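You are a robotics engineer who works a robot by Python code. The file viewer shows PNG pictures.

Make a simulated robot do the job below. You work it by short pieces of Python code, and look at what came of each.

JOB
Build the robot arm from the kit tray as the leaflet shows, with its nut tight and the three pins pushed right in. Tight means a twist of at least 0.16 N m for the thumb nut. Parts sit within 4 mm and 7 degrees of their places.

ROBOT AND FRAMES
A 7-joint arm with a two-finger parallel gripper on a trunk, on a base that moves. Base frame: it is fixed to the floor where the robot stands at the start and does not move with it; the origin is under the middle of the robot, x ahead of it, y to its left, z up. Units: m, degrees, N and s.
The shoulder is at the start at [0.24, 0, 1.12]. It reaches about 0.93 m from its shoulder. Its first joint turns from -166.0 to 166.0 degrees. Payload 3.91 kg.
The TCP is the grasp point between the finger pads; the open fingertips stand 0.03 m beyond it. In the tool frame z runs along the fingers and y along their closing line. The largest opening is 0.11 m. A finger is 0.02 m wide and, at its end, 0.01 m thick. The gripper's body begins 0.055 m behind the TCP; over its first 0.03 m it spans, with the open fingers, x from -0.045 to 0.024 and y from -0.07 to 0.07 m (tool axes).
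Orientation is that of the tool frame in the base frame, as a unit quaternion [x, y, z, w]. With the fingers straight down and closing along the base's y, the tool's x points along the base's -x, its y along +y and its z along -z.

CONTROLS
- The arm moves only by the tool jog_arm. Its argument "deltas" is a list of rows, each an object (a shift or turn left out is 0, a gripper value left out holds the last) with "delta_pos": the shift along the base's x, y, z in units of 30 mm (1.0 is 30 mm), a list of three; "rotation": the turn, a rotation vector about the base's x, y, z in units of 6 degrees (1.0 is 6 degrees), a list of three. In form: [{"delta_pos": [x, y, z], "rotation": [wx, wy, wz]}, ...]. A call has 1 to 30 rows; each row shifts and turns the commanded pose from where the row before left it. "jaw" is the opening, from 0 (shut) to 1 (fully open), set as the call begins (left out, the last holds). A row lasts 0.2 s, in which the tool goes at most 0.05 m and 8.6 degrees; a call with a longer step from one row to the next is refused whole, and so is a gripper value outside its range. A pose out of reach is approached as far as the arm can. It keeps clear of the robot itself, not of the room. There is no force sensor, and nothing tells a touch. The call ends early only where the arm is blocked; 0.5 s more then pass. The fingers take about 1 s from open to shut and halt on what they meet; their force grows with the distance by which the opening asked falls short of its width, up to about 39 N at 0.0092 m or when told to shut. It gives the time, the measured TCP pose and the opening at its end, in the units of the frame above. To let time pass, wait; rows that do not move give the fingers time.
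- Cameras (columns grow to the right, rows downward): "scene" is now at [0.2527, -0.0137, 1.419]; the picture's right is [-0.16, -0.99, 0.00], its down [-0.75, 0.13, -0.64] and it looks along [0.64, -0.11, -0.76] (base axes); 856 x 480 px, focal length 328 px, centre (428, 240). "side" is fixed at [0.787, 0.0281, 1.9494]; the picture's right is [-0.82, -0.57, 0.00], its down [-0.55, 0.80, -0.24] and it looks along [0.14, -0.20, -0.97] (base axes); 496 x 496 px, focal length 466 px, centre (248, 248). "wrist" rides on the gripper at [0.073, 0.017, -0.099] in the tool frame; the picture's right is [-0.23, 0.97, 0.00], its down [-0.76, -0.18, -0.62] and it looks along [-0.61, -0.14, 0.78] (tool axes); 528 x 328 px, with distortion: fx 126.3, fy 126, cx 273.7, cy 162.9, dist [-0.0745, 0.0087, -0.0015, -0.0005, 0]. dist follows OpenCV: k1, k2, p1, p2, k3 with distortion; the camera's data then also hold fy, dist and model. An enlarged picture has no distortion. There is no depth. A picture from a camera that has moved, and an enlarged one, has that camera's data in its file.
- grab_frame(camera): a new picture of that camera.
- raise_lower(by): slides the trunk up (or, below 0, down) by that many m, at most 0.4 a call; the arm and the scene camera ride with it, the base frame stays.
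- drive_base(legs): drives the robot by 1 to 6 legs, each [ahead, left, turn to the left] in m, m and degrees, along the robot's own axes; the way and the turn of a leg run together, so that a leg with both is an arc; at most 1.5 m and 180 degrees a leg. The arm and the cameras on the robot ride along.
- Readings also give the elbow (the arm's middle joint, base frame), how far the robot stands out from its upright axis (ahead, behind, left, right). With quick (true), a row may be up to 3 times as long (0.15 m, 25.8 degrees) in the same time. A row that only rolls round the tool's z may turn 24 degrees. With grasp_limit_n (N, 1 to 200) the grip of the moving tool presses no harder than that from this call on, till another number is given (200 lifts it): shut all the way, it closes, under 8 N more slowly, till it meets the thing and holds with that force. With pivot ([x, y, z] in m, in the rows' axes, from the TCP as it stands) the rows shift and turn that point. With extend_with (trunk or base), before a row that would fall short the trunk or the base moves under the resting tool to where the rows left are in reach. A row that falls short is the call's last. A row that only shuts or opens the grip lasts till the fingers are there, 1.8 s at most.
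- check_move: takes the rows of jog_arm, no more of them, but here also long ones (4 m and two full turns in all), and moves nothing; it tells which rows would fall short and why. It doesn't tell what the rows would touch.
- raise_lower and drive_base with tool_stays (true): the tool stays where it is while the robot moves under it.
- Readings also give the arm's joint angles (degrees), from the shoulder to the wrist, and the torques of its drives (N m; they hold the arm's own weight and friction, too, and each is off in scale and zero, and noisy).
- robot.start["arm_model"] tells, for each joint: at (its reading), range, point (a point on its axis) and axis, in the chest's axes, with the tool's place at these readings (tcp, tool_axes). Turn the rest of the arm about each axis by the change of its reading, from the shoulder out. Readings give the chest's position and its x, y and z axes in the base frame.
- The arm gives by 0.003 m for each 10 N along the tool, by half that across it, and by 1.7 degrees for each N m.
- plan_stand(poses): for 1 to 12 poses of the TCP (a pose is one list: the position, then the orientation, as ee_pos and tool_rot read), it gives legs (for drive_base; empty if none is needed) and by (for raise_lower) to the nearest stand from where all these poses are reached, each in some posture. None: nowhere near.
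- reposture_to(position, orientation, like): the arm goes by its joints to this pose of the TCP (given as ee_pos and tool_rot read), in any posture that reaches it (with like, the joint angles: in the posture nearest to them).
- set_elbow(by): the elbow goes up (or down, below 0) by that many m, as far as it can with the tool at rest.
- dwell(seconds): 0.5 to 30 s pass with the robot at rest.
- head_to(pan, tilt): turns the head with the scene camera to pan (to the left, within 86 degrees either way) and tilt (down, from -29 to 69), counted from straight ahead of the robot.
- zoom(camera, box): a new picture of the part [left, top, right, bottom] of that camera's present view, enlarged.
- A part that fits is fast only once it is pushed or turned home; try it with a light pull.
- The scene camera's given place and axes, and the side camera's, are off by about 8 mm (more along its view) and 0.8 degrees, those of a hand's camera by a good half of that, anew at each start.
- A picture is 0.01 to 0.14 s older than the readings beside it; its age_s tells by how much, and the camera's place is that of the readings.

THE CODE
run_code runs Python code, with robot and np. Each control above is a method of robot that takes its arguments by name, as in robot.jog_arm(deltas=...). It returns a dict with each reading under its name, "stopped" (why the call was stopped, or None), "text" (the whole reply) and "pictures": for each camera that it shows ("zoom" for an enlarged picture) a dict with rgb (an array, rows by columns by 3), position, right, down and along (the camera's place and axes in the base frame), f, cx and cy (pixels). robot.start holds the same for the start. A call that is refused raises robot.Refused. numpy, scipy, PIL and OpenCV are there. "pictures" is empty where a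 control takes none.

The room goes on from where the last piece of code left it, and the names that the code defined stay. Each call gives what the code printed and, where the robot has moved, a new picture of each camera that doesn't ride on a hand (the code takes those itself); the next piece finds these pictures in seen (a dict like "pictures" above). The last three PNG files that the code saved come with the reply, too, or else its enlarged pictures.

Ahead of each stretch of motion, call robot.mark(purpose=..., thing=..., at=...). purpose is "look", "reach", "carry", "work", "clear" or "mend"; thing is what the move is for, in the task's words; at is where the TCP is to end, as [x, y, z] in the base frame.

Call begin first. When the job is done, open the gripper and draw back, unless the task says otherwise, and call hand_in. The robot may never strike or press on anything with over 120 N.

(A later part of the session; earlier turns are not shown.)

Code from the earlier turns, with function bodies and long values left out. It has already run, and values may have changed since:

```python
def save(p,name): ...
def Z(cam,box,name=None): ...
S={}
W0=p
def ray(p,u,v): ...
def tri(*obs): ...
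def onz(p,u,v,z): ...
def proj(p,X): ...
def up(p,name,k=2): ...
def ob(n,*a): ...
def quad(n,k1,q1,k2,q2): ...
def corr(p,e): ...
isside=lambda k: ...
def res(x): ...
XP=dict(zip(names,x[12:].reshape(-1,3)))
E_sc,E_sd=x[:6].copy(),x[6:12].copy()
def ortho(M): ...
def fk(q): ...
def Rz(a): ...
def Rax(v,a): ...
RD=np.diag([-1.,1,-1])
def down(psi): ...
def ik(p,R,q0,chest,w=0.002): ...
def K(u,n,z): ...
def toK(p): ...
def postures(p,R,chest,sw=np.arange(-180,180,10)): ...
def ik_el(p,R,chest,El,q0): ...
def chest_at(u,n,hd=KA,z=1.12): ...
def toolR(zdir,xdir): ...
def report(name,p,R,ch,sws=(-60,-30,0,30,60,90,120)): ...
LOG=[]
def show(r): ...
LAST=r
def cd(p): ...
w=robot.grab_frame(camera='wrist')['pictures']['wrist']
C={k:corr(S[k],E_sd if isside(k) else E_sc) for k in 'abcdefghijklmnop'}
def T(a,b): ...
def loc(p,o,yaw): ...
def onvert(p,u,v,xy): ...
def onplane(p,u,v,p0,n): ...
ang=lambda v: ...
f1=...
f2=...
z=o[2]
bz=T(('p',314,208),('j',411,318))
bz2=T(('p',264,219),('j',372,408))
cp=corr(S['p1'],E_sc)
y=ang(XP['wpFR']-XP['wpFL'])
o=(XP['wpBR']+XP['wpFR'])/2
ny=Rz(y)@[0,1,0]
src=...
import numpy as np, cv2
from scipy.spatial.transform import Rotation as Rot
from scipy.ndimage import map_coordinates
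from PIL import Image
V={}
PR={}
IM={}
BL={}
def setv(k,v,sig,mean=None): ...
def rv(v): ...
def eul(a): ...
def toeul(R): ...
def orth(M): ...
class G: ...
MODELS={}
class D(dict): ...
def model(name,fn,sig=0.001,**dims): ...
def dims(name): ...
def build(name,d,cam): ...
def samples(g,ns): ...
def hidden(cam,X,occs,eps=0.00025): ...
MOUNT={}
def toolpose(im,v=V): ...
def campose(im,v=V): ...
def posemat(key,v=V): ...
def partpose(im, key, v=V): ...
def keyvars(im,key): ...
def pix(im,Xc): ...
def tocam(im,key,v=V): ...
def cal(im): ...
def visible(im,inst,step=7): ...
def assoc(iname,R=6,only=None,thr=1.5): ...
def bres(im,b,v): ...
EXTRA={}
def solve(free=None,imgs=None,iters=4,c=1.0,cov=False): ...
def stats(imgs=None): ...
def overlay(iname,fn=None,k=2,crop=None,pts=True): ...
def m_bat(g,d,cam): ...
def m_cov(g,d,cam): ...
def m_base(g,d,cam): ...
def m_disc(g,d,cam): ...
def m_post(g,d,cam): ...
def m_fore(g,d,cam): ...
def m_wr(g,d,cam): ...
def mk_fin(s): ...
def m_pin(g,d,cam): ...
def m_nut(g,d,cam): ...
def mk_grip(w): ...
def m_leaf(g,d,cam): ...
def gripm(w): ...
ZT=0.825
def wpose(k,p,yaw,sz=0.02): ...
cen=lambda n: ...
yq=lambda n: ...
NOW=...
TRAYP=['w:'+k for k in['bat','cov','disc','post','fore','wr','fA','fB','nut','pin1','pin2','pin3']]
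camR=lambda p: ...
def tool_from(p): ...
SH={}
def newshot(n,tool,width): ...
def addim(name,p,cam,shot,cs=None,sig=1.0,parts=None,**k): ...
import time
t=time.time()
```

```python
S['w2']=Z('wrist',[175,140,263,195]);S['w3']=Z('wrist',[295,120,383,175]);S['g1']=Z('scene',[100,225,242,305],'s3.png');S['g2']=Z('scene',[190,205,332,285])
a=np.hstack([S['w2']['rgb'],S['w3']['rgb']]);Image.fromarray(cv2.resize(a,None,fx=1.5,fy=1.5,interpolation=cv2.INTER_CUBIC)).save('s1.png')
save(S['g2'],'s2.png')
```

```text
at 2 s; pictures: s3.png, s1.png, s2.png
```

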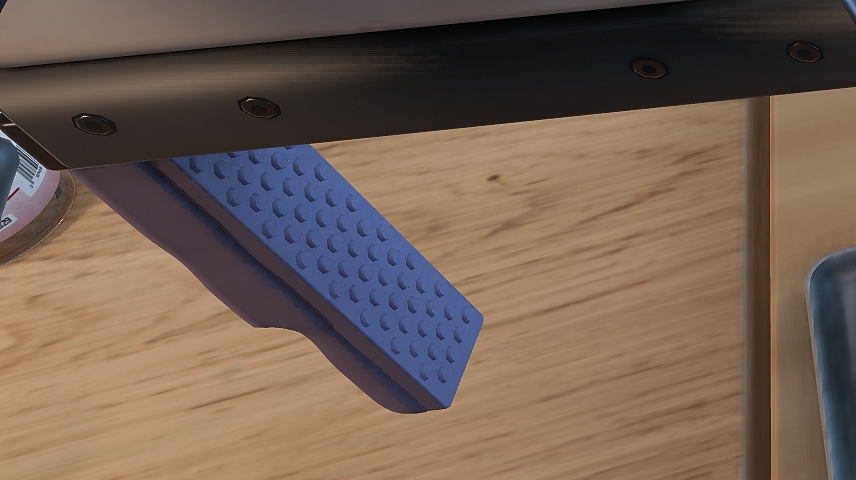

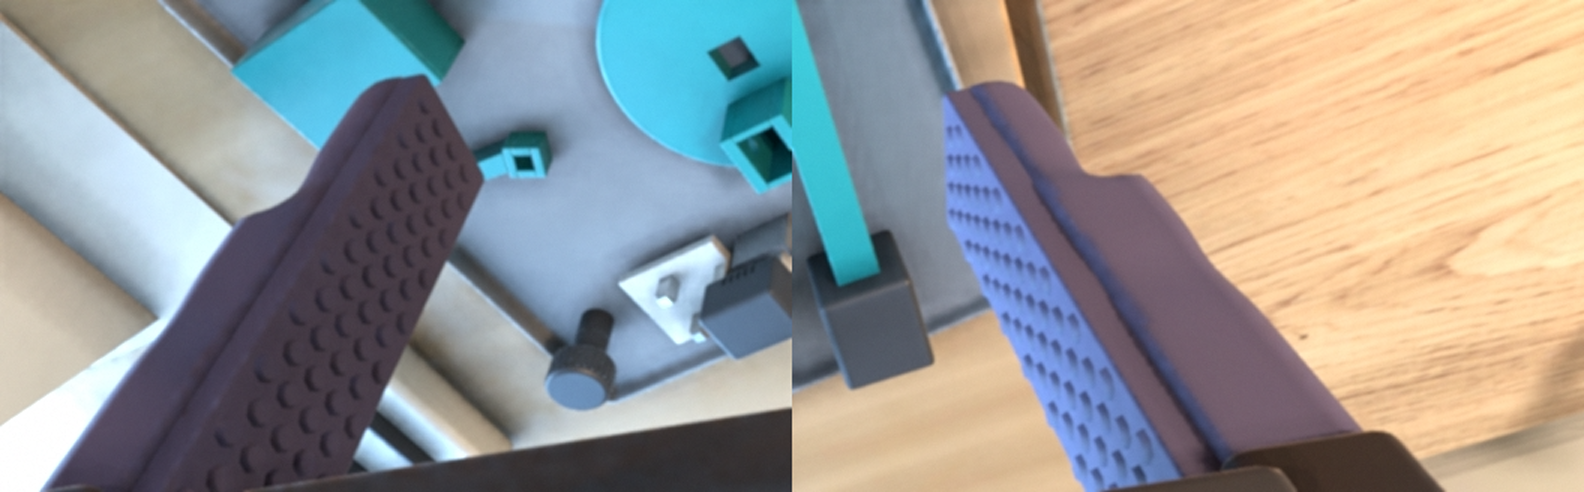

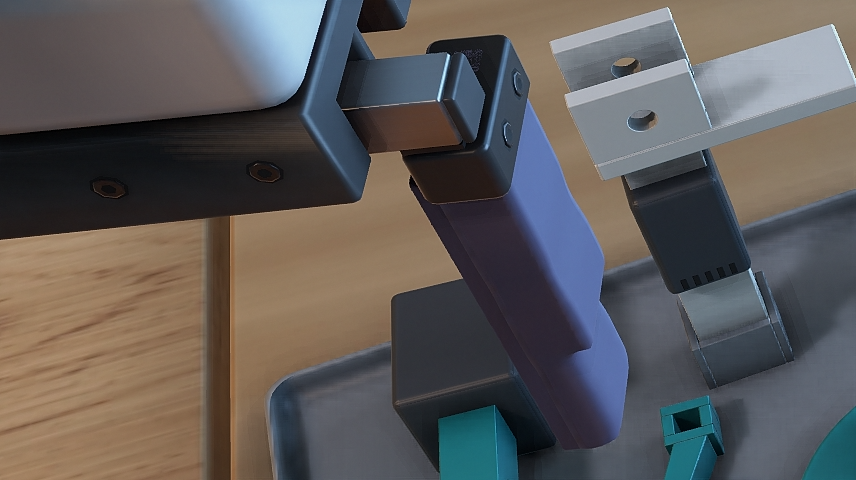

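```python
def m_pad(g,d,cam):
    r=0.0008;n0=len(g.c);g.rbox(-d.a,d.a,d.g,d.g+0.004,-0.052,d.zt,r,cam)
    g.c=[c for c in g.c if max(c[1][1],c[2][1])<d.g+0.0012]
    if cam[1]<d.g-0.003:
        s=np.sign(cam[0]);g.seg((s*(d.a-0.3*r),d.g+0.3*r,-0.03),(s*(d.a-0.3*r),d.g+0.3*r,d.zt-0.001),w=0.6)
    g.occ(-0.0102,0.0102,0.0015,0.0105,-0.06,0.0295);g.occ(-0.0102,0.0102,0.004,0.016,-0.06,0.006)
model('pad',m_pad,sig=[0.0005,0.0007,0.0007],a=0.01,g=0.0,zt=0.03)
def m_hand(g,d,cam):
    g.occ(-0.025,0.0245,-0.066,0.066,-0.12,-0.054);g.occ(-0.046,0.046,-0.046,0.046,-0.26,-0.085);g.occ(0.05,0.1,-0.01,0.04,-0.14,-0.105);g.occ(-0.047,0,-0.022,0.022,-0.1,-0.057)
model('hand',m_hand)
def gparts(w): return dict(hand=('hand','tool'),padP=('pad',('tool',np.array([0,w/2,0]),np.eye(3))),padM=('pad',('tool',np.array([0,-w/2,0]),Rz(180))))
def addim(name,p,cam,shot,cs=None,sig=None,parts=None,**k):
    tool,w=SH[shot];P=dict(NOW if parts is None else parts);P.update(gparts(w))
    if sig is None: sig=1.0
    if cam=='wrist': k.setdefault('blur',1.0)
    IM[name]=dict(rgb=np.asarray(p['rgb']),f=p['f'],cx=p['cx'],cy=p['cy'],p=np.array(p['position']),R=camR(p),cam=cam,shot='s:'+shot,tool=tool,cs=cs,parts=P,sig=sig,**k)
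for im in IM.values(): im['parts'].pop('grip');im['parts'].update(gparts(0.11))
def m_bat(g,d,cam):
    g.box(-d.a,d.a,-d.b,d.b,0,d.h,bot=0.5,vert=0.5);g.occ(-d.a-0.0006,d.a+0.0006,-d.b-0.0006,d.b+0.0006,0.0155,0.0205)
MODELS['bat']=(m_bat,MODELS['bat'][1])
def m_pin(g,d,cam):
    g.cyl(d.r,d.z0,d.h-0.0012,cam,top=0,bot=0.5);g.circ((0,0,d.h-0.0006),d.r-0.0004,w=0.6)
MODELS['pin']=(m_pin,MODELS['pin'][1])
def m_nut(g,d,cam):
    g.cyl(d.r,d.z0,d.h-0.002,cam,top=0,bot=0.4);g.circ((0,0,d.h-0.0008),d.r-0.0008,w=0.5);g.cyl(d.r2,0,d.z0,cam,top=0,bot=0.7)
MODELS['nut']=(m_nut,MODELS['nut'][1])
S['w4']=Z('wrist',[195,95,305,163]);S['w5']=Z('wrist',[225,130,335,198])
for k in['w2','w3','w4','w5']: addim(k,S[k],'wrist','1')
for k in['g1','g2']: addim(k,S[k],'scene','1','cs1')
addim('sg1',S['sg1'],'side','1')
# hand-picked seeds for the wrist camera and the pads
PTS={}
def addpt(n,iname,key,X,uv,sig=1.5):
    im=IM[iname];X=np.array(X,float)
    def f(v):
        t,R=tocam(im,key,v);return (pix(im,(X@R.T+t)[None])[0]-uv)/sig
    EXTRA['pt'+n]=(keyvars(im,key),f)
def clearpts():
    for k in[k for k in EXTRA if k.startswith('pt')]: EXTRA.pop(k)
print(tri((cal(IM['w2']),423/1.5,76/1.5),(cal(IM['w2']),0,0))[0] if 0 else '')
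addpt('1','w2','tool',(0.0097,-0.0553,0.0297),(423/1.5,76/1.5));addpt('2','w2','tool',(-0.0097,-0.0553,0.0297),(482/1.5,178/1.5))
addpt('3','w3','tool',(0.0097,0.0553,0.0297),((946-792)/1.5,95/1.5));addpt('4','w3','tool',(-0.0097,0.0553,0.0297),((948-792)/1.5,215/1.5))
addpt('5','g1','tool',(0.0097,0.0553,0.0297),(450,406));addpt('6','g1','tool',(-0.0097,0.0553,0.0297),(484,318))
addpt('7','w2','w:disc',(0,0,0.0118),(734/1.5,58/1.5));addpt('8','w2','w:fB',(0,0,0.0138),(525/1.5,162/1.5));addpt('9','w2','w:nut',(0,0,0.0495),(577/1.5,384/1.5));addpt('10','w2','w:cov',(-0.024,-0.035,0.0327),(233/1.5,72/1.5))
addpt('11','w3','w:fore',(-0.028,0,0.031),((857-792)/1.5,279/1.5))
solve(iters=6)
for k in EXTRA:
    if k.startswith('pt'): print(k,EXTRA[k][1](V)*1.5)
def rep(pre='Ecs'):
    for k in V:
        if k[0] in pre and k[1]!='#' and len(V[k])==6: print(k,(V[k][:3]*1000).round(2),np.degrees(V[k][3:]).round(3))
rep()
a=np.vstack([np.hstack([overlay('w2',k=1),overlay('w3',k=1)]),np.hstack([overlay('w4',k=1),overlay('w5',k=1)])]);Image.fromarray(a).save('s1.png')
```

```text
pt1 [-0.1393 -1.7044]
pt2 [1.4891 1.341 ]
pt3 [-1.2824 -1.9175]
pt4 [-0.0674  2.8002]
pt5 [-1.0158  2.2465]
pt6 [ 0.644  -2.1223]
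pt7 [ 1.1628 -0.6175]
pt8 [ 0.2206 -0.6525]
pt9 [0.5947 3.3784]
pt10 [-1.7239 -1.2806]
pt11 [ 0.988  -1.1584]
E:scene [-11.     0.9   22.79] [ 0.135  0.431 -0.763]
E:side [ 0.94  0.4  -9.69] [0.568 0.401 0.023]
E:wrist [ 7.33 -1.09 -2.7 ] [-0.13   0.587 -0.027]
s:0 [0. 0. 0.] [0. 0. 0.]
s:1 [ 0.04 -0.07 -0.05] [ 0.01   0.013 -0.023]
cs0 [ 0.24 -0.07 -0.13] [-0.002 -0.009  0.004]
cs1 [-0.21  0.11  0.1 ] [-0.002  0.009 -0.002]
at 2 s; pictures: s1.png
```

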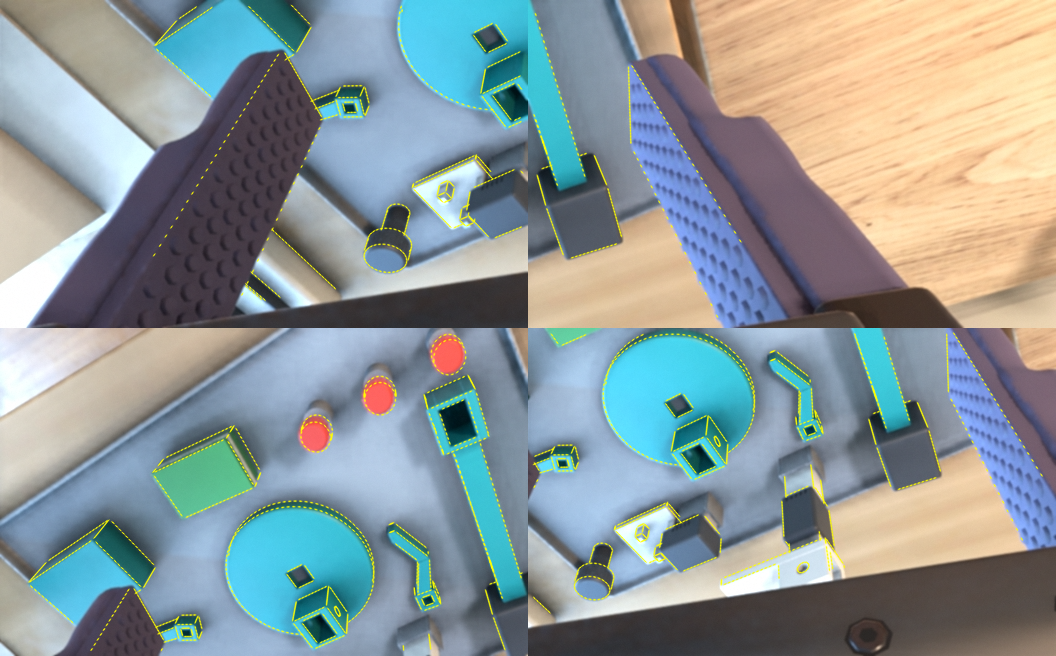

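```python
V['d:pad'][0]=0.0093;PR['d:pad']=(np.array([0.0095,0,0.03]),np.array([0.001,0.0007,0.0007]))
solve(iters=2);clearpts()
for R_ in(6,4,3):
    for k in IM: assoc(k,R_)
    cv=solve(c=R_/4,cov=True,iters=3)
rep();stats(['w2','w3','w4','w5','g1','g2','sg1'])
def pd(*ms):
    for m in ms: print(m,' '.join('%s=%.2f'%(k,v*1000) for k,v in dims(m).items()))
pd('pad','bat','cov','base','disc','pin','nut')
def pp(*ks):
    for k in ks: print(k,V[k][:3].round(5),np.degrees(V[k][3:]).round(2))
pp('w:bat','w:cov','w:base');print(cv['w:bat'],cv['E:wrist'])
a=np.vstack([np.hstack([overlay('w2',k=1),overlay('w3',k=1)]),np.hstack([overlay('g1',k=1)[152:,200:728],overlay('w4',k=1)])]);Image.fromarray(a).save('s1.png')
```

```text
E:scene [-8.11 -0.61 20.51] [ 0.11   0.293 -0.954]
E:side [  2.93  -0.14 -11.98] [ 0.561  0.341 -0.215]
E:wrist [ 7.63 -0.48 -3.77] [-0.003  0.495 -0.171]
s:0 [0. 0. 0.] [0. 0. 0.]
s:1 [ 0.03 -0.04 -0.  ] [ 0.109 -0.007  0.021]
cs0 [ 0.07 -0.27 -0.1 ] [-0.002 -0.002  0.006]
cs1 [-0.04  0.3   0.08] [-0.003  0.002 -0.003]
w2 | cov 47 0.32 | disc 73 0.36 | base 19 0.41 | wr 109 0.56 | fB 48 0.25 | nut 40 0.40 | padM 60 0.33
w3 | fore 93 0.27 | padP 63 0.24
w4 | bat 59 0.36 | cov 56 0.30 | disc 167 0.43 | post 4 0.24 | fore 121 0.39 | fA 71 0.38 | fB 45 0.39 | pin1 18 0.61 | pin2 23 0.44 | pin3 25 0.27 | padM 24 0.21
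w5 | bat 6 0.12 | disc 164 0.40 | base 3 0.12 | post 75 0.37 | fore 77 0.40 | wr 106 0.95 | fA 70 0.33 | fB 44 0.34 | nut 40 0.45 | padP 58 0.19 | padM 4 0.22
g1 | padP 60 0.17
g2 | disc 7 1.12 | post 284 0.16 | fore 57 0.19 | fA 68 0.26 | padM 26 0.24
sg1 | pin3 4 0.07 | padM 10 0.20
pad a=9.99 g=0.33 zt=30.02
bat a=17.71 b=28.79 h=27.56
cov a=23.99 b=34.94 h=32.71
base bx=-97.41 a=20.74 b=31.90 h=11.79 t=1.94 s=7.72 sh=7.49 r=3.38 top=25.41 x0=-138.90 x1=59.77 w=64.57 th=29.54
disc s=8.29 t=11.79 x=32.86 a=15.18 b=15.30 h=41.54 ia=12.20 ib=9.20 hz=28.79 hr=3.89 R=57.72
pin r=9.26 z0=36.36 h=49.15
nut r=16.32 z0=33.46 h=49.09 r2=8.73
w:bat [ 0.6115 -0.0915  0.8256] [ 0.    0.   10.82]
w:cov [ 0.6672 -0.2086  0.8256] [ 0.  -0.  18.7]
w:base [ 0.9034 -0.4105  0.8541] [ -0.    -0.   -77.26]
[0.0007 0.0007 0.0012 0.0001 0.0001 0.0035] [0.0003 0.0005 0.0007 0.0018 0.0016 0.0013]
at 2 s; pictures: s1.png
```

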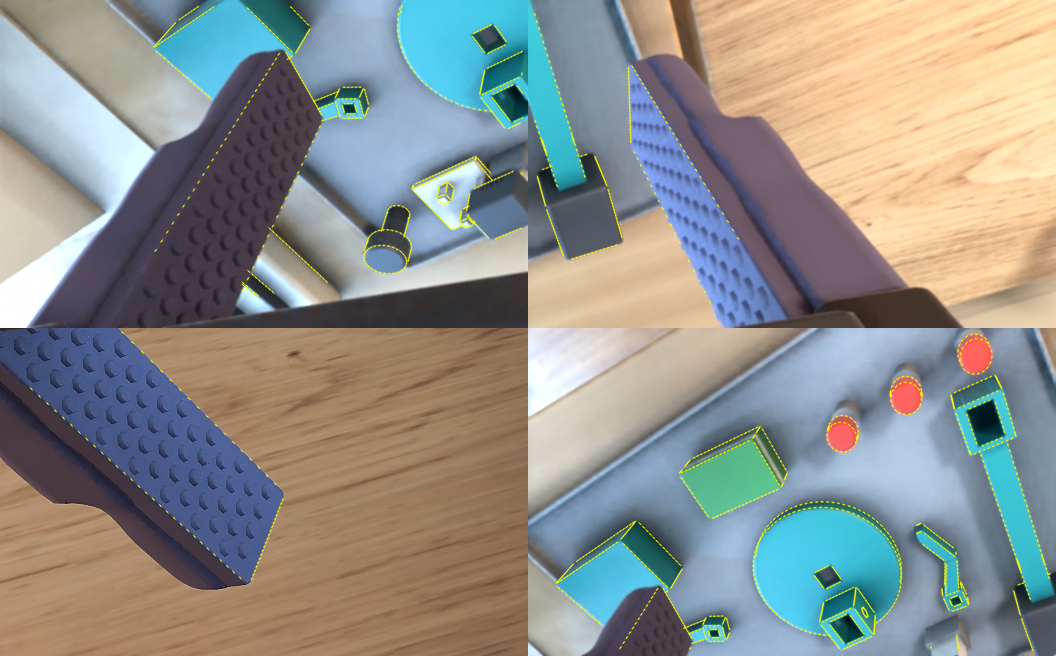

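```python
from scipy.ndimage import gaussian_filter1d
from scipy.spatial.transform import Slerp
CMD=[SH['1'][0][0].copy(),down(0.09)]
CMD[0]=np.array([0.5635,0.0311,1.1293])
def rows_for(wps,v=0.04,w=7.5,blend=0.03,endv=None,start=None):
    P=[(start or CMD)[0]]+[np.array(p,float) for p,R in wps];Rs=[(start or CMD)[1]]+[R for p,R in wps]
    # dense path, in units of rows
    pts=[];rots=[];
    for i in range(len(P)-1):
        r=Rot.from_matrix(Rs[i+1]@Rs[i].T).as_rotvec();vi=v[i] if np.ndim(v) else v
        L=max(np.linalg.norm(P[i+1]-P[i])/vi,np.degrees(np.linalg.norm(r))/w,0.05);n=max(int(round(L*20)),1)
        for t in np.arange(n)/n: pts.append(P[i]+t*(P[i+1]-P[i]));rots.append(rv(r*t)@Rs[i])
    pts.append(P[-1]);rots.append(Rs[-1]);pts=np.array(pts);q=Rot.from_matrix(rots).as_quat()
    for i in range(1,len(q)):
        if q[i]@q[i-1]<0:q[i]*=-1
    sg=max(blend/0.04*20*0.6,0.1);pad=int(2.2*sg)
    ex=lambda a:gaussian_filter1d(np.r_[[a[0]]*pad,a,[a[-1]]*pad] if pad else a,sg,axis=0,mode='nearest',truncate=2.2)
    pts=ex(pts);q=ex(q);n=int(np.ceil((len(pts)-1)/20));ii=np.round(np.linspace(0,len(pts)-1,n+1)).astype(int)
    pp_=pts[ii];RR=Rot.from_quat(q[ii]).as_matrix();pp_[0]=P[0];pp_[-1]=P[-1];RR[0]=Rs[0];RR[-1]=Rs[-1]
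    rows=[dict(delta_pos=((pp_[i+1]-pp_[i])/0.03).round(5).tolist(),rotation=(np.degrees(Rot.from_matrix(RR[i+1]@RR[i].T).as_rotvec())/6).round(5).tolist()) for i in range(n)]
    return rows,list(zip(pp_[1:],RR[1:]))
def err():
    p=np.array(LAST['ee_pos']);R=Rot.from_quat(LAST['tool_rot']).as_matrix()
    return ((p-CMD[0])*1000).round(1),np.degrees(Rot.from_matrix(R@CMD[1].T).as_rotvec()).round(2)
def brief():
    r=LAST;print('t',r['clock'],'stop',r['stopped'],'ee',r['ee_pos'],'err',*err(),'w',r['width'],'\n  q',r['joint angles'],'tq',r['joint torques'],'elbow',r['elbow'],'chest z',r['chest position'][2])
def move(wps,jaw=None,limit=None,dry=False,hold=0,**k):
    global LAST
    rows,poses=rows_for(wps,**k)
    rows+=[dict(delta_pos=[0,0,0])]*hold
    if dry:
        print(len(rows),'rows');print(robot.check_move(deltas=rows[:30])['text']);return poses
    assert len(rows)<=30,len(rows)
    a={}
    if jaw is not None:a['jaw']=float(np.clip(jaw/0.11,0,1))
    if limit is not None:a['grasp_limit_n']=limit
    LAST=robot.jog_arm(deltas=rows,**a);CMD[0],CMD[1]=poses[-1];LOG.append((CMD[0].copy(),CMD[1].copy(),{k:v for k,v in LAST.items() if k!='pictures'}));brief()
    if LAST['stopped']:print(LAST['text'])
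def grip(w,limit=None,n=1):
    global LAST
    a={} if limit is None else dict(grasp_limit_n=limit)
    LAST=robot.jog_arm(deltas=[dict(delta_pos=[0,0,0])]*n,jaw=float(np.clip(w/0.11,0,1)),**a);LOG.append((CMD[0].copy(),CMD[1].copy(),{k:v for k,v in LAST.items() if k!='pictures'}));brief()
yaw=lambda k:np.degrees(V[k][5])
pb=V['w:bat'][:3].copy();hov=pb+[0,0,0.0453+0.04];Rb=down(yaw('w:bat'))
wp=[(hov+[-0.005,0.012,0.07],down(9)),(hov,Rb)]
move(wp,dry=True)
robot.mark(purpose='reach',thing='battery',at=list(hov))
move(wp,jaw=0.076)
```

```text
9 rows
every row is in reach
t 4.3 stop None ee [0.6117, -0.0929, 0.9114] err [ 0.2 -1.4  0.5] [ 0.01 -0.11 -0.04] w 0.076 
  q [-78.5, 99.2, 93.7, 140.9, 87.0, 80.5, 107.4] tq [0.88, 12.96, -8.37, -0.4, -0.04, -0.09, -0.13] elbow [0.4119, 0.2044, 1.1729] chest z 1.118
at 4 s; pictures: scene, side
```

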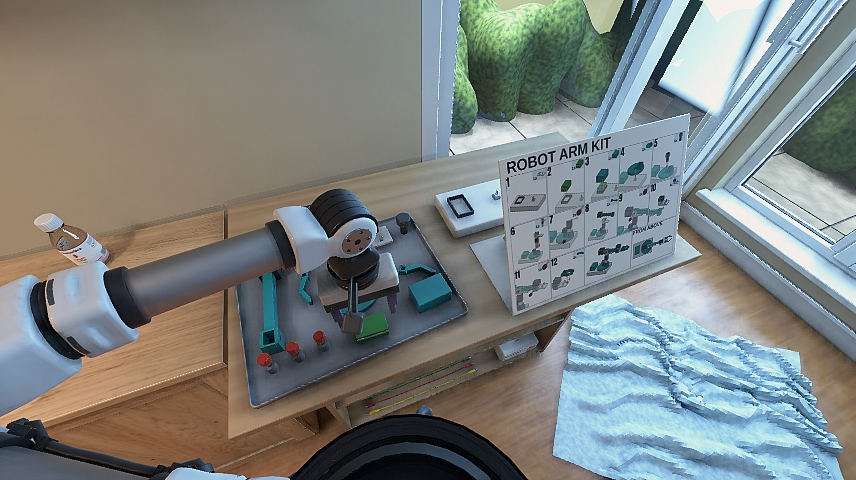

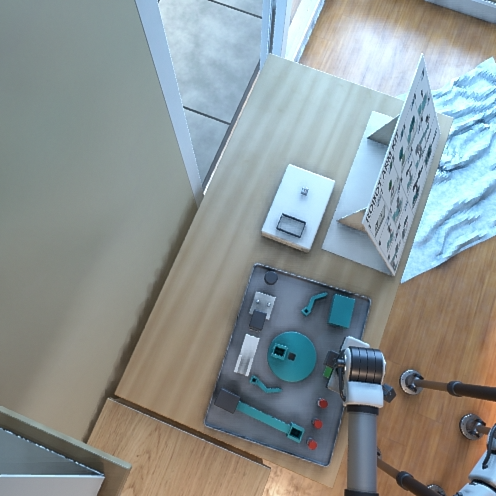

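```python
setv('w:zero',np.zeros(6),1e-7)
def m_link(g,d,cam): g.cyl(0.05,-0.06,0.42,cam,top=0,bot=0,sil=0)
model('link',m_link)
def armparts():
    cp=np.array(LAST['chest position']);cR=orth(np.array(LAST['chest axes']).T);pts=fk(np.array(LAST['joint angles']))[2]@cR.T+cp;o={}
    for n,a,b in(('upper',pts[1],pts[3]),('forearm',pts[3],pts[5])): o[n]=('link',('w:zero',a,toolR(b-a,np.array([0.3,0.2,0.9]))))
    return o
NS=[1];SIZE=dict(scene=(856,480),side=(496,496),wrist=(528,328))
def rawpix(p,X):
    Xc=camR(p).T@(X-p['position']);x,y=Xc[:2]/Xc[2]
    if 'dist' in p:
        r2=x*x+y*y;k=1+p['dist'][0]*r2+p['dist'][1]*r2*r2;x*=k;y*=k
    return p['cx']+p['f']*x,p['cy']+p['f']*y
def snap(views,cs=True):
    # views: (camera, world point, zoom)
    NS[0]+=1;n=str(NS[0]);raw={'wrist':robot.grab_frame(camera='wrist')['pictures']['wrist']}
    newshot(n,tool_from(raw['wrist']),LAST['width']);out=[];SHX[n]=dict(cmd=(CMD[0].copy(),CMD[1].copy()),last={k:v for k,v in LAST.items() if k!='pictures'})
    P=dict(NOW);ap=armparts()
    for i,(cam,X,z) in enumerate(views):
        if cam not in raw: raw[cam]=robot.grab_frame(camera=cam)['pictures'][cam]
        p=raw[cam];q=corr(p,V['E:'+cam]);u,v=rawpix(q,np.array(X,float));W,H=SIZE[cam];bw,bh=W/z,H/z
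        l=float(np.clip(u-bw/2,0,W-bw));t=float(np.clip(v-bh/2,0,H-bh))
        pz=Z(cam,[int(round(l)),int(round(t)),int(round(l+bw)),int(round(t+bh))]);name='%s%s%d'%(n,cam[:2],i)
        c=None
        if cam=='scene':
            c='cs#'+n
            if c not in V: setv(c,np.zeros(6),[0.0005]*3+[0.001]*3)
        addim(name,pz,cam,n,c,parts={**P,**(ap if cam!='wrist' else {})});out.append(name)
    return out
SHX={}
def sheet(names,fn='s1.png',ov=True,cols=2,k=1):
    ims=[overlay(n,k=k) if ov else cv2.resize(np.ascontiguousarray(IM[n]['rgb']),None,fx=k,fy=k,interpolation=cv2.INTER_CUBIC) for n in names];rows=[]
    for i in range(0,len(ims),cols):
        r=ims[i:i+cols];h=max(a.shape[0] for a in r);rows.append(np.hstack([np.pad(a,((0,h-a.shape[0]),(0,0),(0,0))) for a in r]))
    w=max(a.shape[1] for a in rows);Image.fromarray(np.vstack([np.pad(a,((0,0),(0,w-a.shape[1]),(0,0))) for a in rows])).save(fn)
def fit(names,Rs=(6,3),glob=True,free=None):
    for R_ in Rs:
        for k in names: assoc(k,R_)
        cv=solve(c=max(R_/4,0.7),iters=2,cov=True,imgs=None if glob else names,free=free)
    stats(names);return cv
def shoterr(n):
    p,R=toolpose(dict(tool=SH[n][0],shot='s:'+n));cp,cR=SHX[n]['cmd']
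    print('shot',n,'tool-cmd',((p-cp)*1000).round(2),np.degrees(Rot.from_matrix(R@cR.T).as_rotvec()).round(2),'camread-cmd',((SH[n][0][0]-cp)*1000).round(2),np.degrees(Rot.from_matrix(SH[n][0][1]@cR.T).as_rotvec()).round(2),'ee-cmd',((SHX[n]['last']['ee_pos']-cp)*1000).round(2))
ns=snap([('wrist',pb+[0,0,0.02],4.5),('wrist',V['w:disc'][:3],3),('wrist',V['w:cov'][:3],4),('scene',pb+[0,0,0.04],6),('scene',K(-0.1,0,0.86),6),('side',pb+[0,0,0.03],6)])
cv=fit(ns);rep('E');shoterr('2');pp('w:bat','w:base');pd('bat','pad')
sheet(ns[:4])
```

```text
2wr0 | bat 106 0.47 | cov 21 0.44 | disc 46 1.46 | padP 55 0.76 | padM 37 0.32
2wr1 | bat 54 0.24 | cov 21 0.16 | disc 59 0.53 | fore 37 0.21 | fA 12 0.24 | fB 32 0.30 | pin2 6 0.35 | pin3 22 0.73 | padP 49 0.59 | padM 45 0.16
2wr2 | bat 49 0.54 | cov 74 0.34 | disc 35 0.49 | fB 33 0.35 | padM 53 0.28
2sc3 | bat 71 0.74 | cov 109 0.31 | fA 36 0.60 | pin3 48 0.44 | padM 42 0.40
2sc4 | base 317 0.26 | nut 29 0.56
2si5 | cov 16 0.36 | disc 64 0.25 | pin3 23 0.35
E:scene [-7.46 -0.31 20.03] [ 0.118  0.301 -0.937]
E:side [  2.45  -1.19 -13.36] [ 0.565  0.352 -0.194]
E:wrist [ 7.64 -0.51 -4.06] [-0.057  0.509 -0.154]
shot 2 tool-cmd [ 1.54 -0.26  0.99] [-0.04 -0.16 -0.03] camread-cmd [ 1.57 -0.65  0.47] [-0.04 -0.09 -0.05] ee-cmd [ 0.23 -1.43  0.46]
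w:bat [ 0.6117 -0.0921  0.8244] [ 0.   -0.   10.79]
w:base [ 0.9043 -0.4121  0.8529] [ -0.    -0.   -77.26]
bat a=17.72 b=28.91 h=27.64
pad a=10.04 g=0.44 zt=30.01
at 4 s; pictures: s1.png
```

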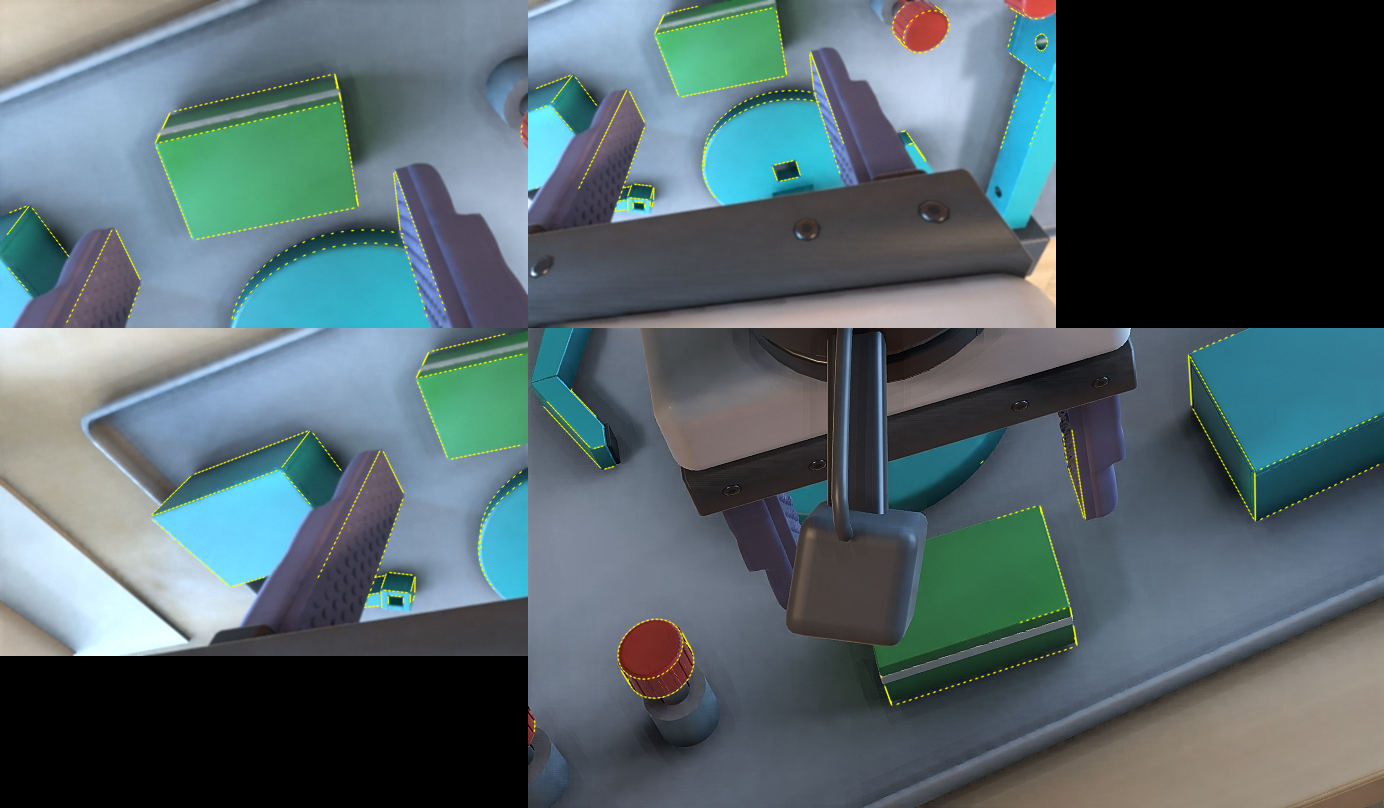

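```python
def tpose(n): return toolpose(dict(tool=SH[n][0],shot='s:'+n))
def newshot(n,tool,width):
    p,R=tool
    if int(n)>1:
        p=(p+np.array(LAST['ee_pos']))/2;R=orth(0.6*R+0.4*Rot.from_quat(LAST['tool_rot']).as_matrix())
    SH[n]=((p,R),width);setv('s:'+n,np.zeros(6),[0.0006]*3+[0.002]*3)
pb=V['w:bat'][:3].copy();off=np.array([0.001,-0.0005,0.0005])
g=pb+[0,0,0.0276-0.0115+0.03]-off
robot.mark(purpose='reach',thing='battery',at=list(g))
move([(g,Rb)],v=0.025,blend=0.02)
grip(0.0,limit=25)
def attach(part,key):
    p,R=CMD[0]+off,CMD[1];wp_,wR=posemat(NOW[part][1])
    setv(key,[*(R.T@(wp_-p)),*toeul(R.T@wR)],[0.003]*3+[0.03]*3);NOW[part]=(NOW[part][0],key)
attach('bat','t:bat');print(V['t:bat'])
def tool_for(key,p,R):
    tp,tR=posemat(key);Rt=R@tR.T;return p-Rt@tp,Rt
bp,bR=posemat('w:base');db=dims('base')
tgt=tool_for('t:bat',bp+bR@[db.bx,0,0.012+0.012],bR@Rz(180))
print(tgt[0],ang(-tgt[1][:,0]))
wp=[(CMD[0]+[0,0,0.075],down(20)),(np.r_[tgt[0][:2]+[-0.03,0.03],0.965],down(92)),(tgt[0]-off,tgt[1])]
move(wp,dry=True)
```

```text
t 5.3 stop None ee [0.6112, -0.0941, 0.8695] err [ 0.5 -2.5 -0.5] [ 0.02 -0.23 -0.04] w 0.076 
  q [-77.1, 96.6, 101.0, 140.6, 94.4, 77.9, 106.0] tq [0.37, 13.69, -8.29, 0.11, -0.07, -0.18, -0.1] elbow [0.4236, 0.2058, 1.1522] chest z 1.118
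t 6.7 stop None ee [0.6112, -0.094, 0.8696] err [ 0.5 -2.4 -0.4] [ 0.02 -0.23 -0.04] w 0.0574 
  q [-77.1, 96.6, 101.0, 140.6, 94.4, 77.9, 106.0] tq [0.98, 13.78, -8.28, -0.12, -0.05, -0.08, -0.05] elbow [0.4236, 0.2058, 1.1522] chest z 1.118
[ 0.      0.      0.0461 -3.1416  0.     -3.1411]
[ 0.8828 -0.3168  0.923 ] 102.76654791182273
15 rows
every row is in reach
at 7 s; pictures: scene, side
```

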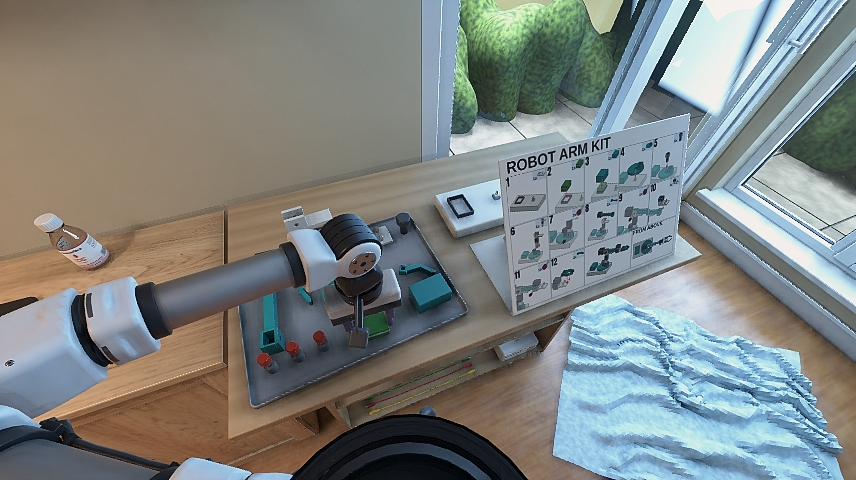

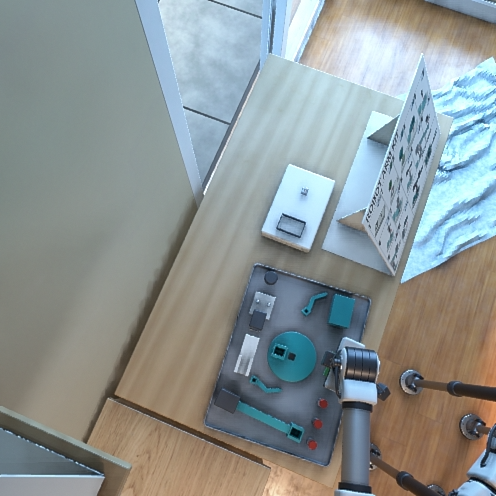

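```python
def fkpose(L):
    cp=np.array(L['chest position']);p,R,_,_=fk(np.array(L['joint angles']));c0=np.array([0.2083,-0.1373,cp[2]]);return Rz(0.09)@p+c0,Rz(0.09)@R
ns=snap([('wrist',pb+[0,0,0.02],3.5),('wrist',V['w:disc'][:3],3),('wrist',V['w:cov'][:3],3),('scene',pb+[0,0,0.04],6)])
cv=fit(ns,(10,5,3));rep('E');shoterr('2');shoterr('3');pp('t:bat');pd('bat','pad')
for n in'23': print('fk-cmd',((fkpose(SHX[n]['last'])[0]-SHX[n]['cmd'][0])*1000).round(2),SHX[n]['last']['chest position'])
sheet(ns[:4])
```

```text
3wr0 | bat 102 0.46 | cov 27 0.14 | disc 43 0.98 | pin3 4 0.65 | padP 45 1.36 | padM 37 0.34
3wr1 | bat 60 0.26 | cov 8 0.13 | disc 39 0.61 | fore 4 0.22 | pin3 24 0.31 | padP 40 1.03 | padM 35 0.22
3wr2 | bat 61 0.31 | cov 52 0.16 | disc 26 0.54 | padM 32 0.22
3sc3 | bat 33 0.56 | cov 110 0.21 | pin3 48 0.36 | padM 24 0.57
E:scene [-7.33 -0.35 19.61] [ 0.101  0.338 -0.924]
E:side [  2.67  -1.41 -13.58] [ 0.571  0.371 -0.169]
E:wrist [ 7.84 -0.47 -4.06] [-0.056  0.446 -0.156]
shot 2 tool-cmd [ 1.19 -0.62  0.98] [-0.04 -0.14 -0.05] camread-cmd [ 1.57 -0.65  0.47] [-0.04 -0.09 -0.05] ee-cmd [ 0.23 -1.43  0.46]
shot 3 tool-cmd [ 1.42 -1.69  0.86] [ 0.06 -0.15 -0.09] camread-cmd [ 0.9  -2.32  0.85] [ 0.08 -0.11 -0.09] ee-cmd [ 0.52 -2.4  -0.38]
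t:bat [0.0008 0.0005 0.0461] [-179.05    0.08 -180.48]
bat a=17.72 b=28.92 h=27.72
pad a=10.07 g=0.45 zt=30.01
fk-cmd [ 0.9  -0.59  0.07] [0.2076, -0.1372, 1.118]
fk-cmd [ 0.86 -1.71 -0.15] [0.2075, -0.1372, 1.118]
at 7 s; pictures: s1.png
```

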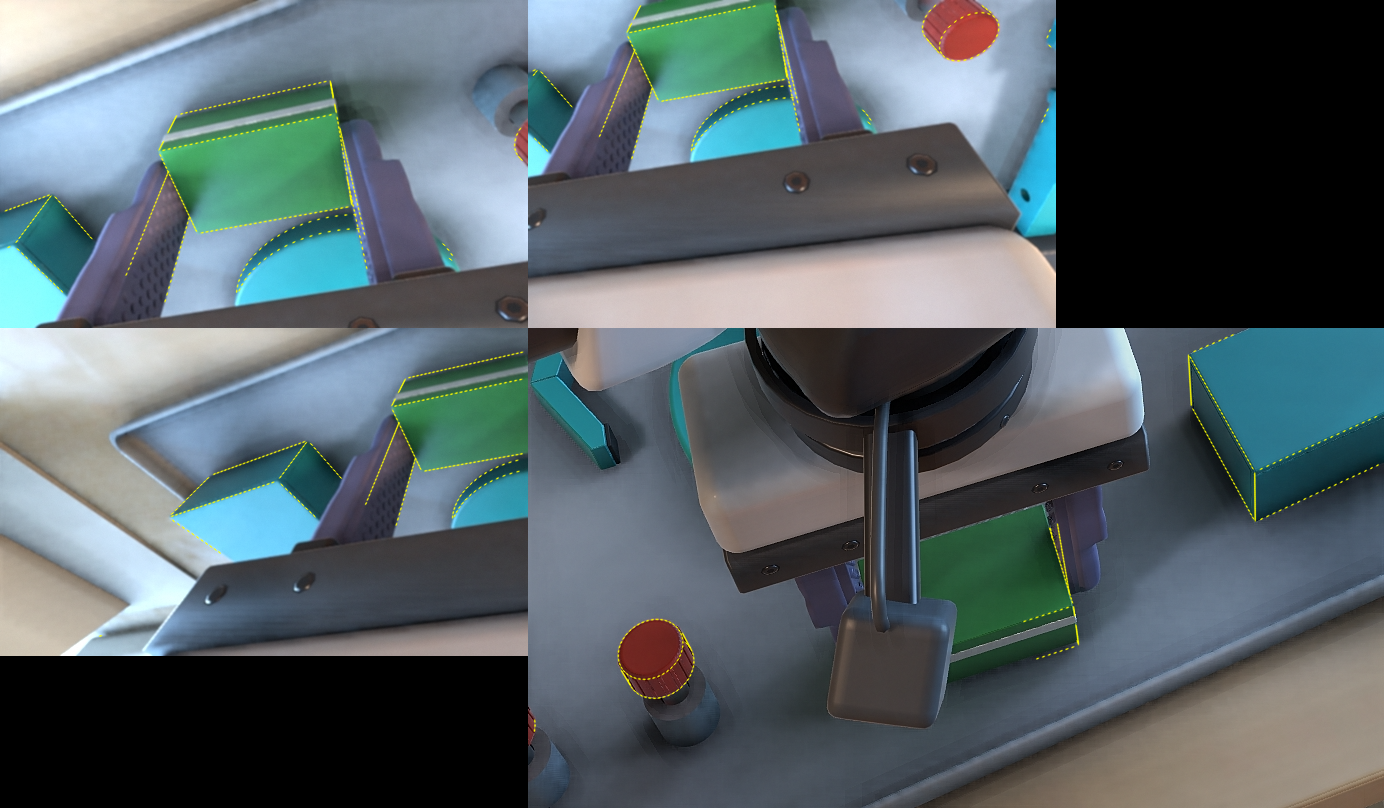

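```python
FKO=np.array([0.0004,0,0.0008])
def estpose(cam=None):
    pf,Rf=fkpose(LAST);pe=np.array(LAST['ee_pos']);Re=Rot.from_quat(LAST['tool_rot']).as_matrix()
    if cam is None: return 0.7*(pf+FKO)+0.3*pe,orth(0.7*Rf+0.3*Re)
    return 0.5*(pf+FKO)+0.22*pe+0.28*cam[0],orth(0.5*Rf+0.2*Re+0.3*cam[1])
def newshot(n,tool,width):
    SH[n]=(estpose(tool),width);setv('s:'+n,np.zeros(6),[0.0005]*3+[0.0015]*3)
def m_bat(g,d,cam):
    g.box(-d.a,d.a,-d.b,d.b,0,d.h,bot=0.7,vert=0);
    g.box(-d.a-d.e,d.a+d.e,-d.b-d.e,d.b+d.e,d.b0,d.b1,top=0.5,bot=0.7,vert=0)
    for x in(-d.a,d.a):
        for y in(-d.b,d.b): g.seg((x,y,0),(x,y,d.b0-0.002),w=0.5)
model('bat',m_bat,a=0.0177,b=0.0288,h=0.0275,e=0.0004,b0=0.0148,b1=0.0188)
robot.mark(purpose='carry',thing='battery',at=list(tgt[0]))
off=np.array([0.001,-0.001,0.0008])
tgt=tool_for('t:bat',bp+bR@[db.bx,0,0.012+0.012],bR@Rz(180));tgt=(tgt[0],down(102.75))
wp=[(CMD[0]+[0,0,0.075],down(20)),(np.r_[tgt[0][:2]+[-0.03,0.03],0.965],down(92)),(tgt[0]-off,tgt[1])]
move(wp)
pbay=bp+bR@[db.bx,0,0.015]
ns=snap([('wrist',pbay,4),('wrist',bp+[0,0,0.01],4),('wrist',pbay+bR@[-0.1,0,0],2.5),('scene',pbay+[0,0,0.015],6),('side',pbay+bR@[0.03,0,0],6)])
for R_ in(5,3):
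    for k in IM: assoc(k,R_,only=['bat'])
    solve(iters=2)
cv=fit(ns,(10,5,3));rep('E');shoterr('4');pp('t:bat','w:base');pd('bat','pad','base')
sheet(ns[:4])
```

```text
t 10.3 stop None ee [0.8828, -0.3162, 0.9214] err [ 1.5 -1.1 -0.9] [ 0.09 -0.07 -0.25] w 0.0574 
  q [-21.0, 100.3, 101.6, 78.7, 77.7, 80.9, 21.9] tq [0.98, 23.96, -10.9, -1.73, -0.15, -0.1, 0.01] elbow [0.6493, -0.0379, 1.1777] chest z 1.118
4wr0 | bat 189 0.62 | base 124 0.42 | padP 57 0.50 | padM 32 0.72
4wr1 | base 74 1.08
4wr2 | bat 109 0.63 | cov 17 0.31 | base 54 0.64 | fB 9 1.06 | padP 38 0.50 | padM 28 0.41
4sc3 | bat 129 0.27 | base 251 0.25 | nut 88 0.41 | padP 22 0.18 | padM 18 0.62
4si4 | bat 21 1.97 | base 65 0.39
E:scene [-7.   -0.23 19.59] [ 0.11   0.307 -0.937]
E:side [  3.15  -1.18 -13.71] [ 0.577  0.345 -0.199]
E:wrist [ 7.76 -0.49 -4.21] [-0.053  0.47  -0.171]
shot 4 tool-cmd [ 2.17 -0.8  -0.41] [ 0.14 -0.14 -0.3 ] camread-cmd [ 2.13 -0.84 -0.45] [ 0.15 -0.14 -0.28] ee-cmd [ 1.47 -1.13 -0.88]
t:bat [0.0008 0.0002 0.0462] [-179.77   -0.03 -180.11]
w:base [ 0.9041 -0.4127  0.8529] [ -0.    -0.   -77.21]
bat a=17.69 b=28.90 h=27.65 e=0.54 b0=16.87 b1=16.99
pad a=10.05 g=0.50 zt=30.01
base bx=-97.79 a=20.79 b=31.95 h=11.90 t=1.94 s=7.75 sh=7.38 r=3.35 top=25.41 x0=-139.37 x1=59.89 w=64.71 th=29.65
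at 10 s; pictures: scene, side, s1.png
```

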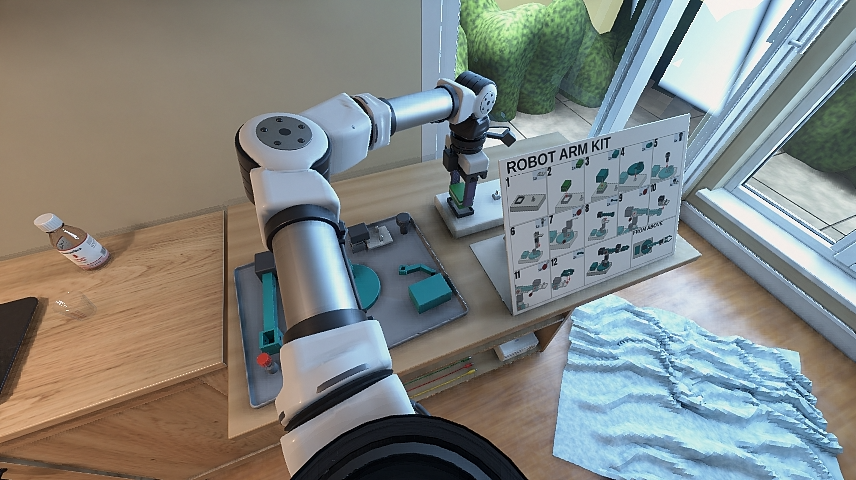

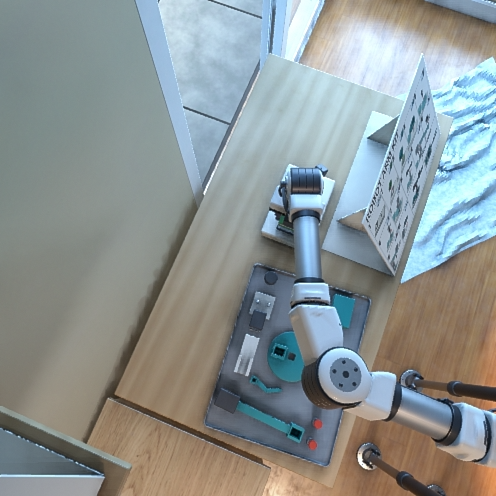

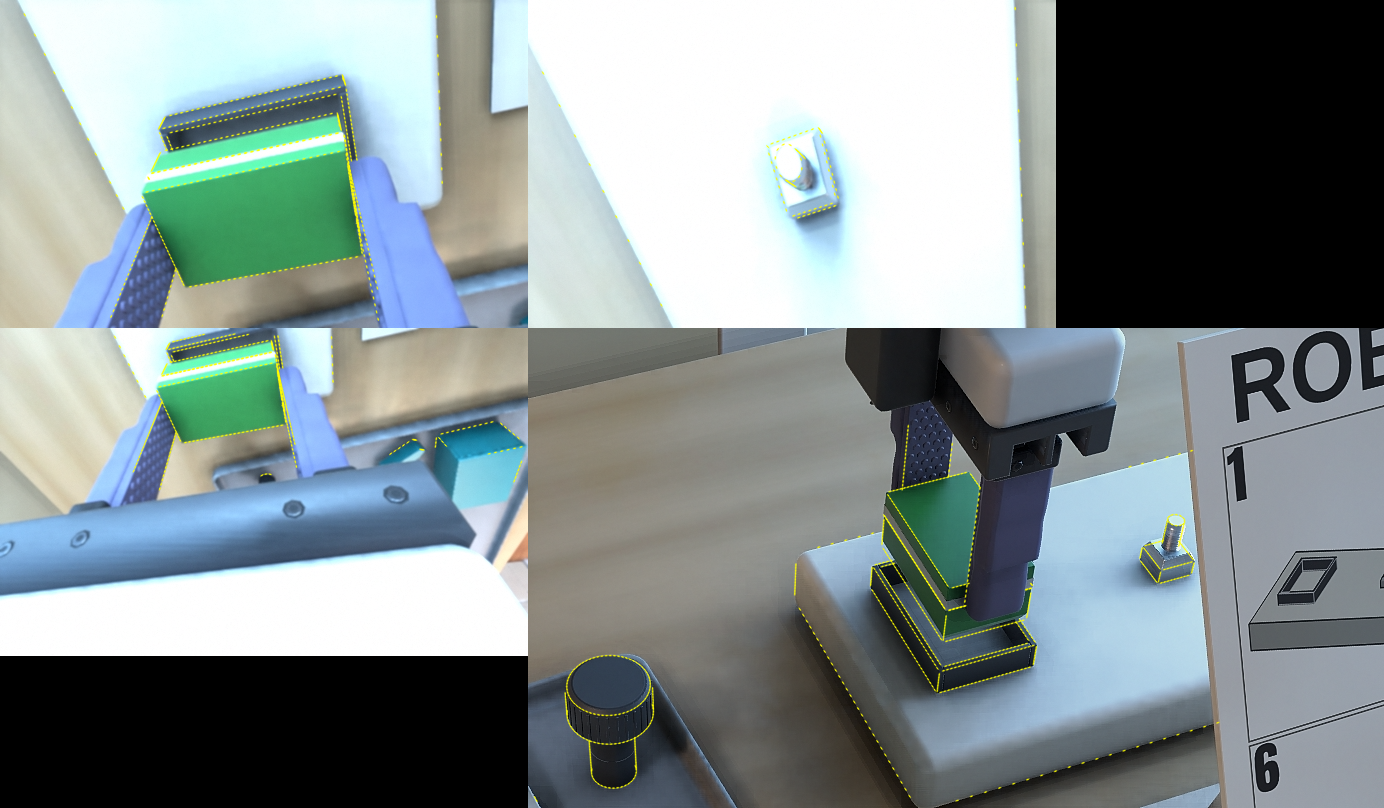

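```python
model('bat',m_bat,a=0.0177,b=0.0289,h=0.0276,e=0.0005,b0=0.0169,b1=0.0208)
for k in IM: assoc(k,3,only=['bat'])
solve(iters=2);pd('bat')
def cur(): return str(NS[0])
def rel(key,refp,refR,tool=None):
    tp,tR=tool or tpose(cur());a,A=posemat(key);p=tp+tR@a;R=tR@A
    d=refR.T@(p-refp);r=np.degrees(Rot.from_matrix(refR.T@R).as_rotvec());print('rel mm',(d*1000).round(2),'deg',r.round(2));return d,r
def goal(key,p,R,tool=None):
    # command that brings the held part to (p,R), from the measured tool pose
    tp,tR=tool or tpose(cur());gp,gR=tool_for(key,p,R);return CMD[0]+gp-tp,orth(gR@tR.T@CMD[1])
bp,bR=posemat('w:base');db=dims('base');ref=(bp+bR@[db.bx,0,0],bR@Rz(180))
rel('t:bat',*ref)
gl=goal('t:bat',ref[0]+[0,0,0.014],ref[1]);print(gl[0]-CMD[0])
robot.mark(purpose='carry',thing='battery',at=list(gl[0]))
move([gl],v=0.01,blend=0.01)
ns=snap([('wrist',pbay,4),('wrist',pbay+bR@[0.04,0,0],3),('scene',pbay+[0,0,0.015],6)])
cv=fit(ns,(5,3));shoterr(cur());pp('t:bat','w:base');bp,bR=posemat('w:base');db=dims('base');ref=(bp+bR@[db.bx,0,0],bR@Rz(180));rel('t:bat',*ref)
sheet(ns[::2],ov=False)
```

```text
bat a=17.69 b=28.90 h=27.64 e=0.47 b0=16.76 b1=22.24
rel mm [ 0.53 -1.3  22.76] deg [ 0.03 -0.05 -0.27]
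[-0.0012 -0.0008 -0.0088]
t 11.0 stop None ee [0.8807, -0.3171, 0.9131] err [ 0.6 -1.3 -0.4] [ 0.15 -0.19  0.06] w 0.0574 
  q [-21.1, 99.8, 102.1, 79.2, 78.2, 80.2, 21.0] tq [0.19, 23.83, -10.71, -1.94, -0.05, -0.22, -0.05] elbow [0.6528, -0.0402, 1.1722] chest z 1.118
5wr0 | bat 188 0.55 | base 123 0.41 | padP 48 0.48 | padM 35 0.48
5wr1 | bat 116 0.59 | base 105 0.32 | padP 26 0.35 | padM 8 0.37
5sc2 | bat 128 0.34 | base 238 0.25 | nut 89 0.37 | padP 22 0.10 | padM 17 0.50
shot 5 tool-cmd [ 1.22 -0.39  0.29] [ 0.22 -0.12 -0.03] camread-cmd [ 1.23 -0.27  0.07] [ 0.2  -0.14 -0.01] ee-cmd [ 0.56 -1.26 -0.43]
t:bat [0.0008 0.0002 0.0461] [-179.84   -0.11 -180.03]
w:base [ 0.9042 -0.4126  0.8528] [ -0.    -0.   -77.16]
rel mm [ 0.51  0.87 14.84] deg [-0.04 -0.02  0.17]
at 11 s; pictures: scene, side, s1.png
```

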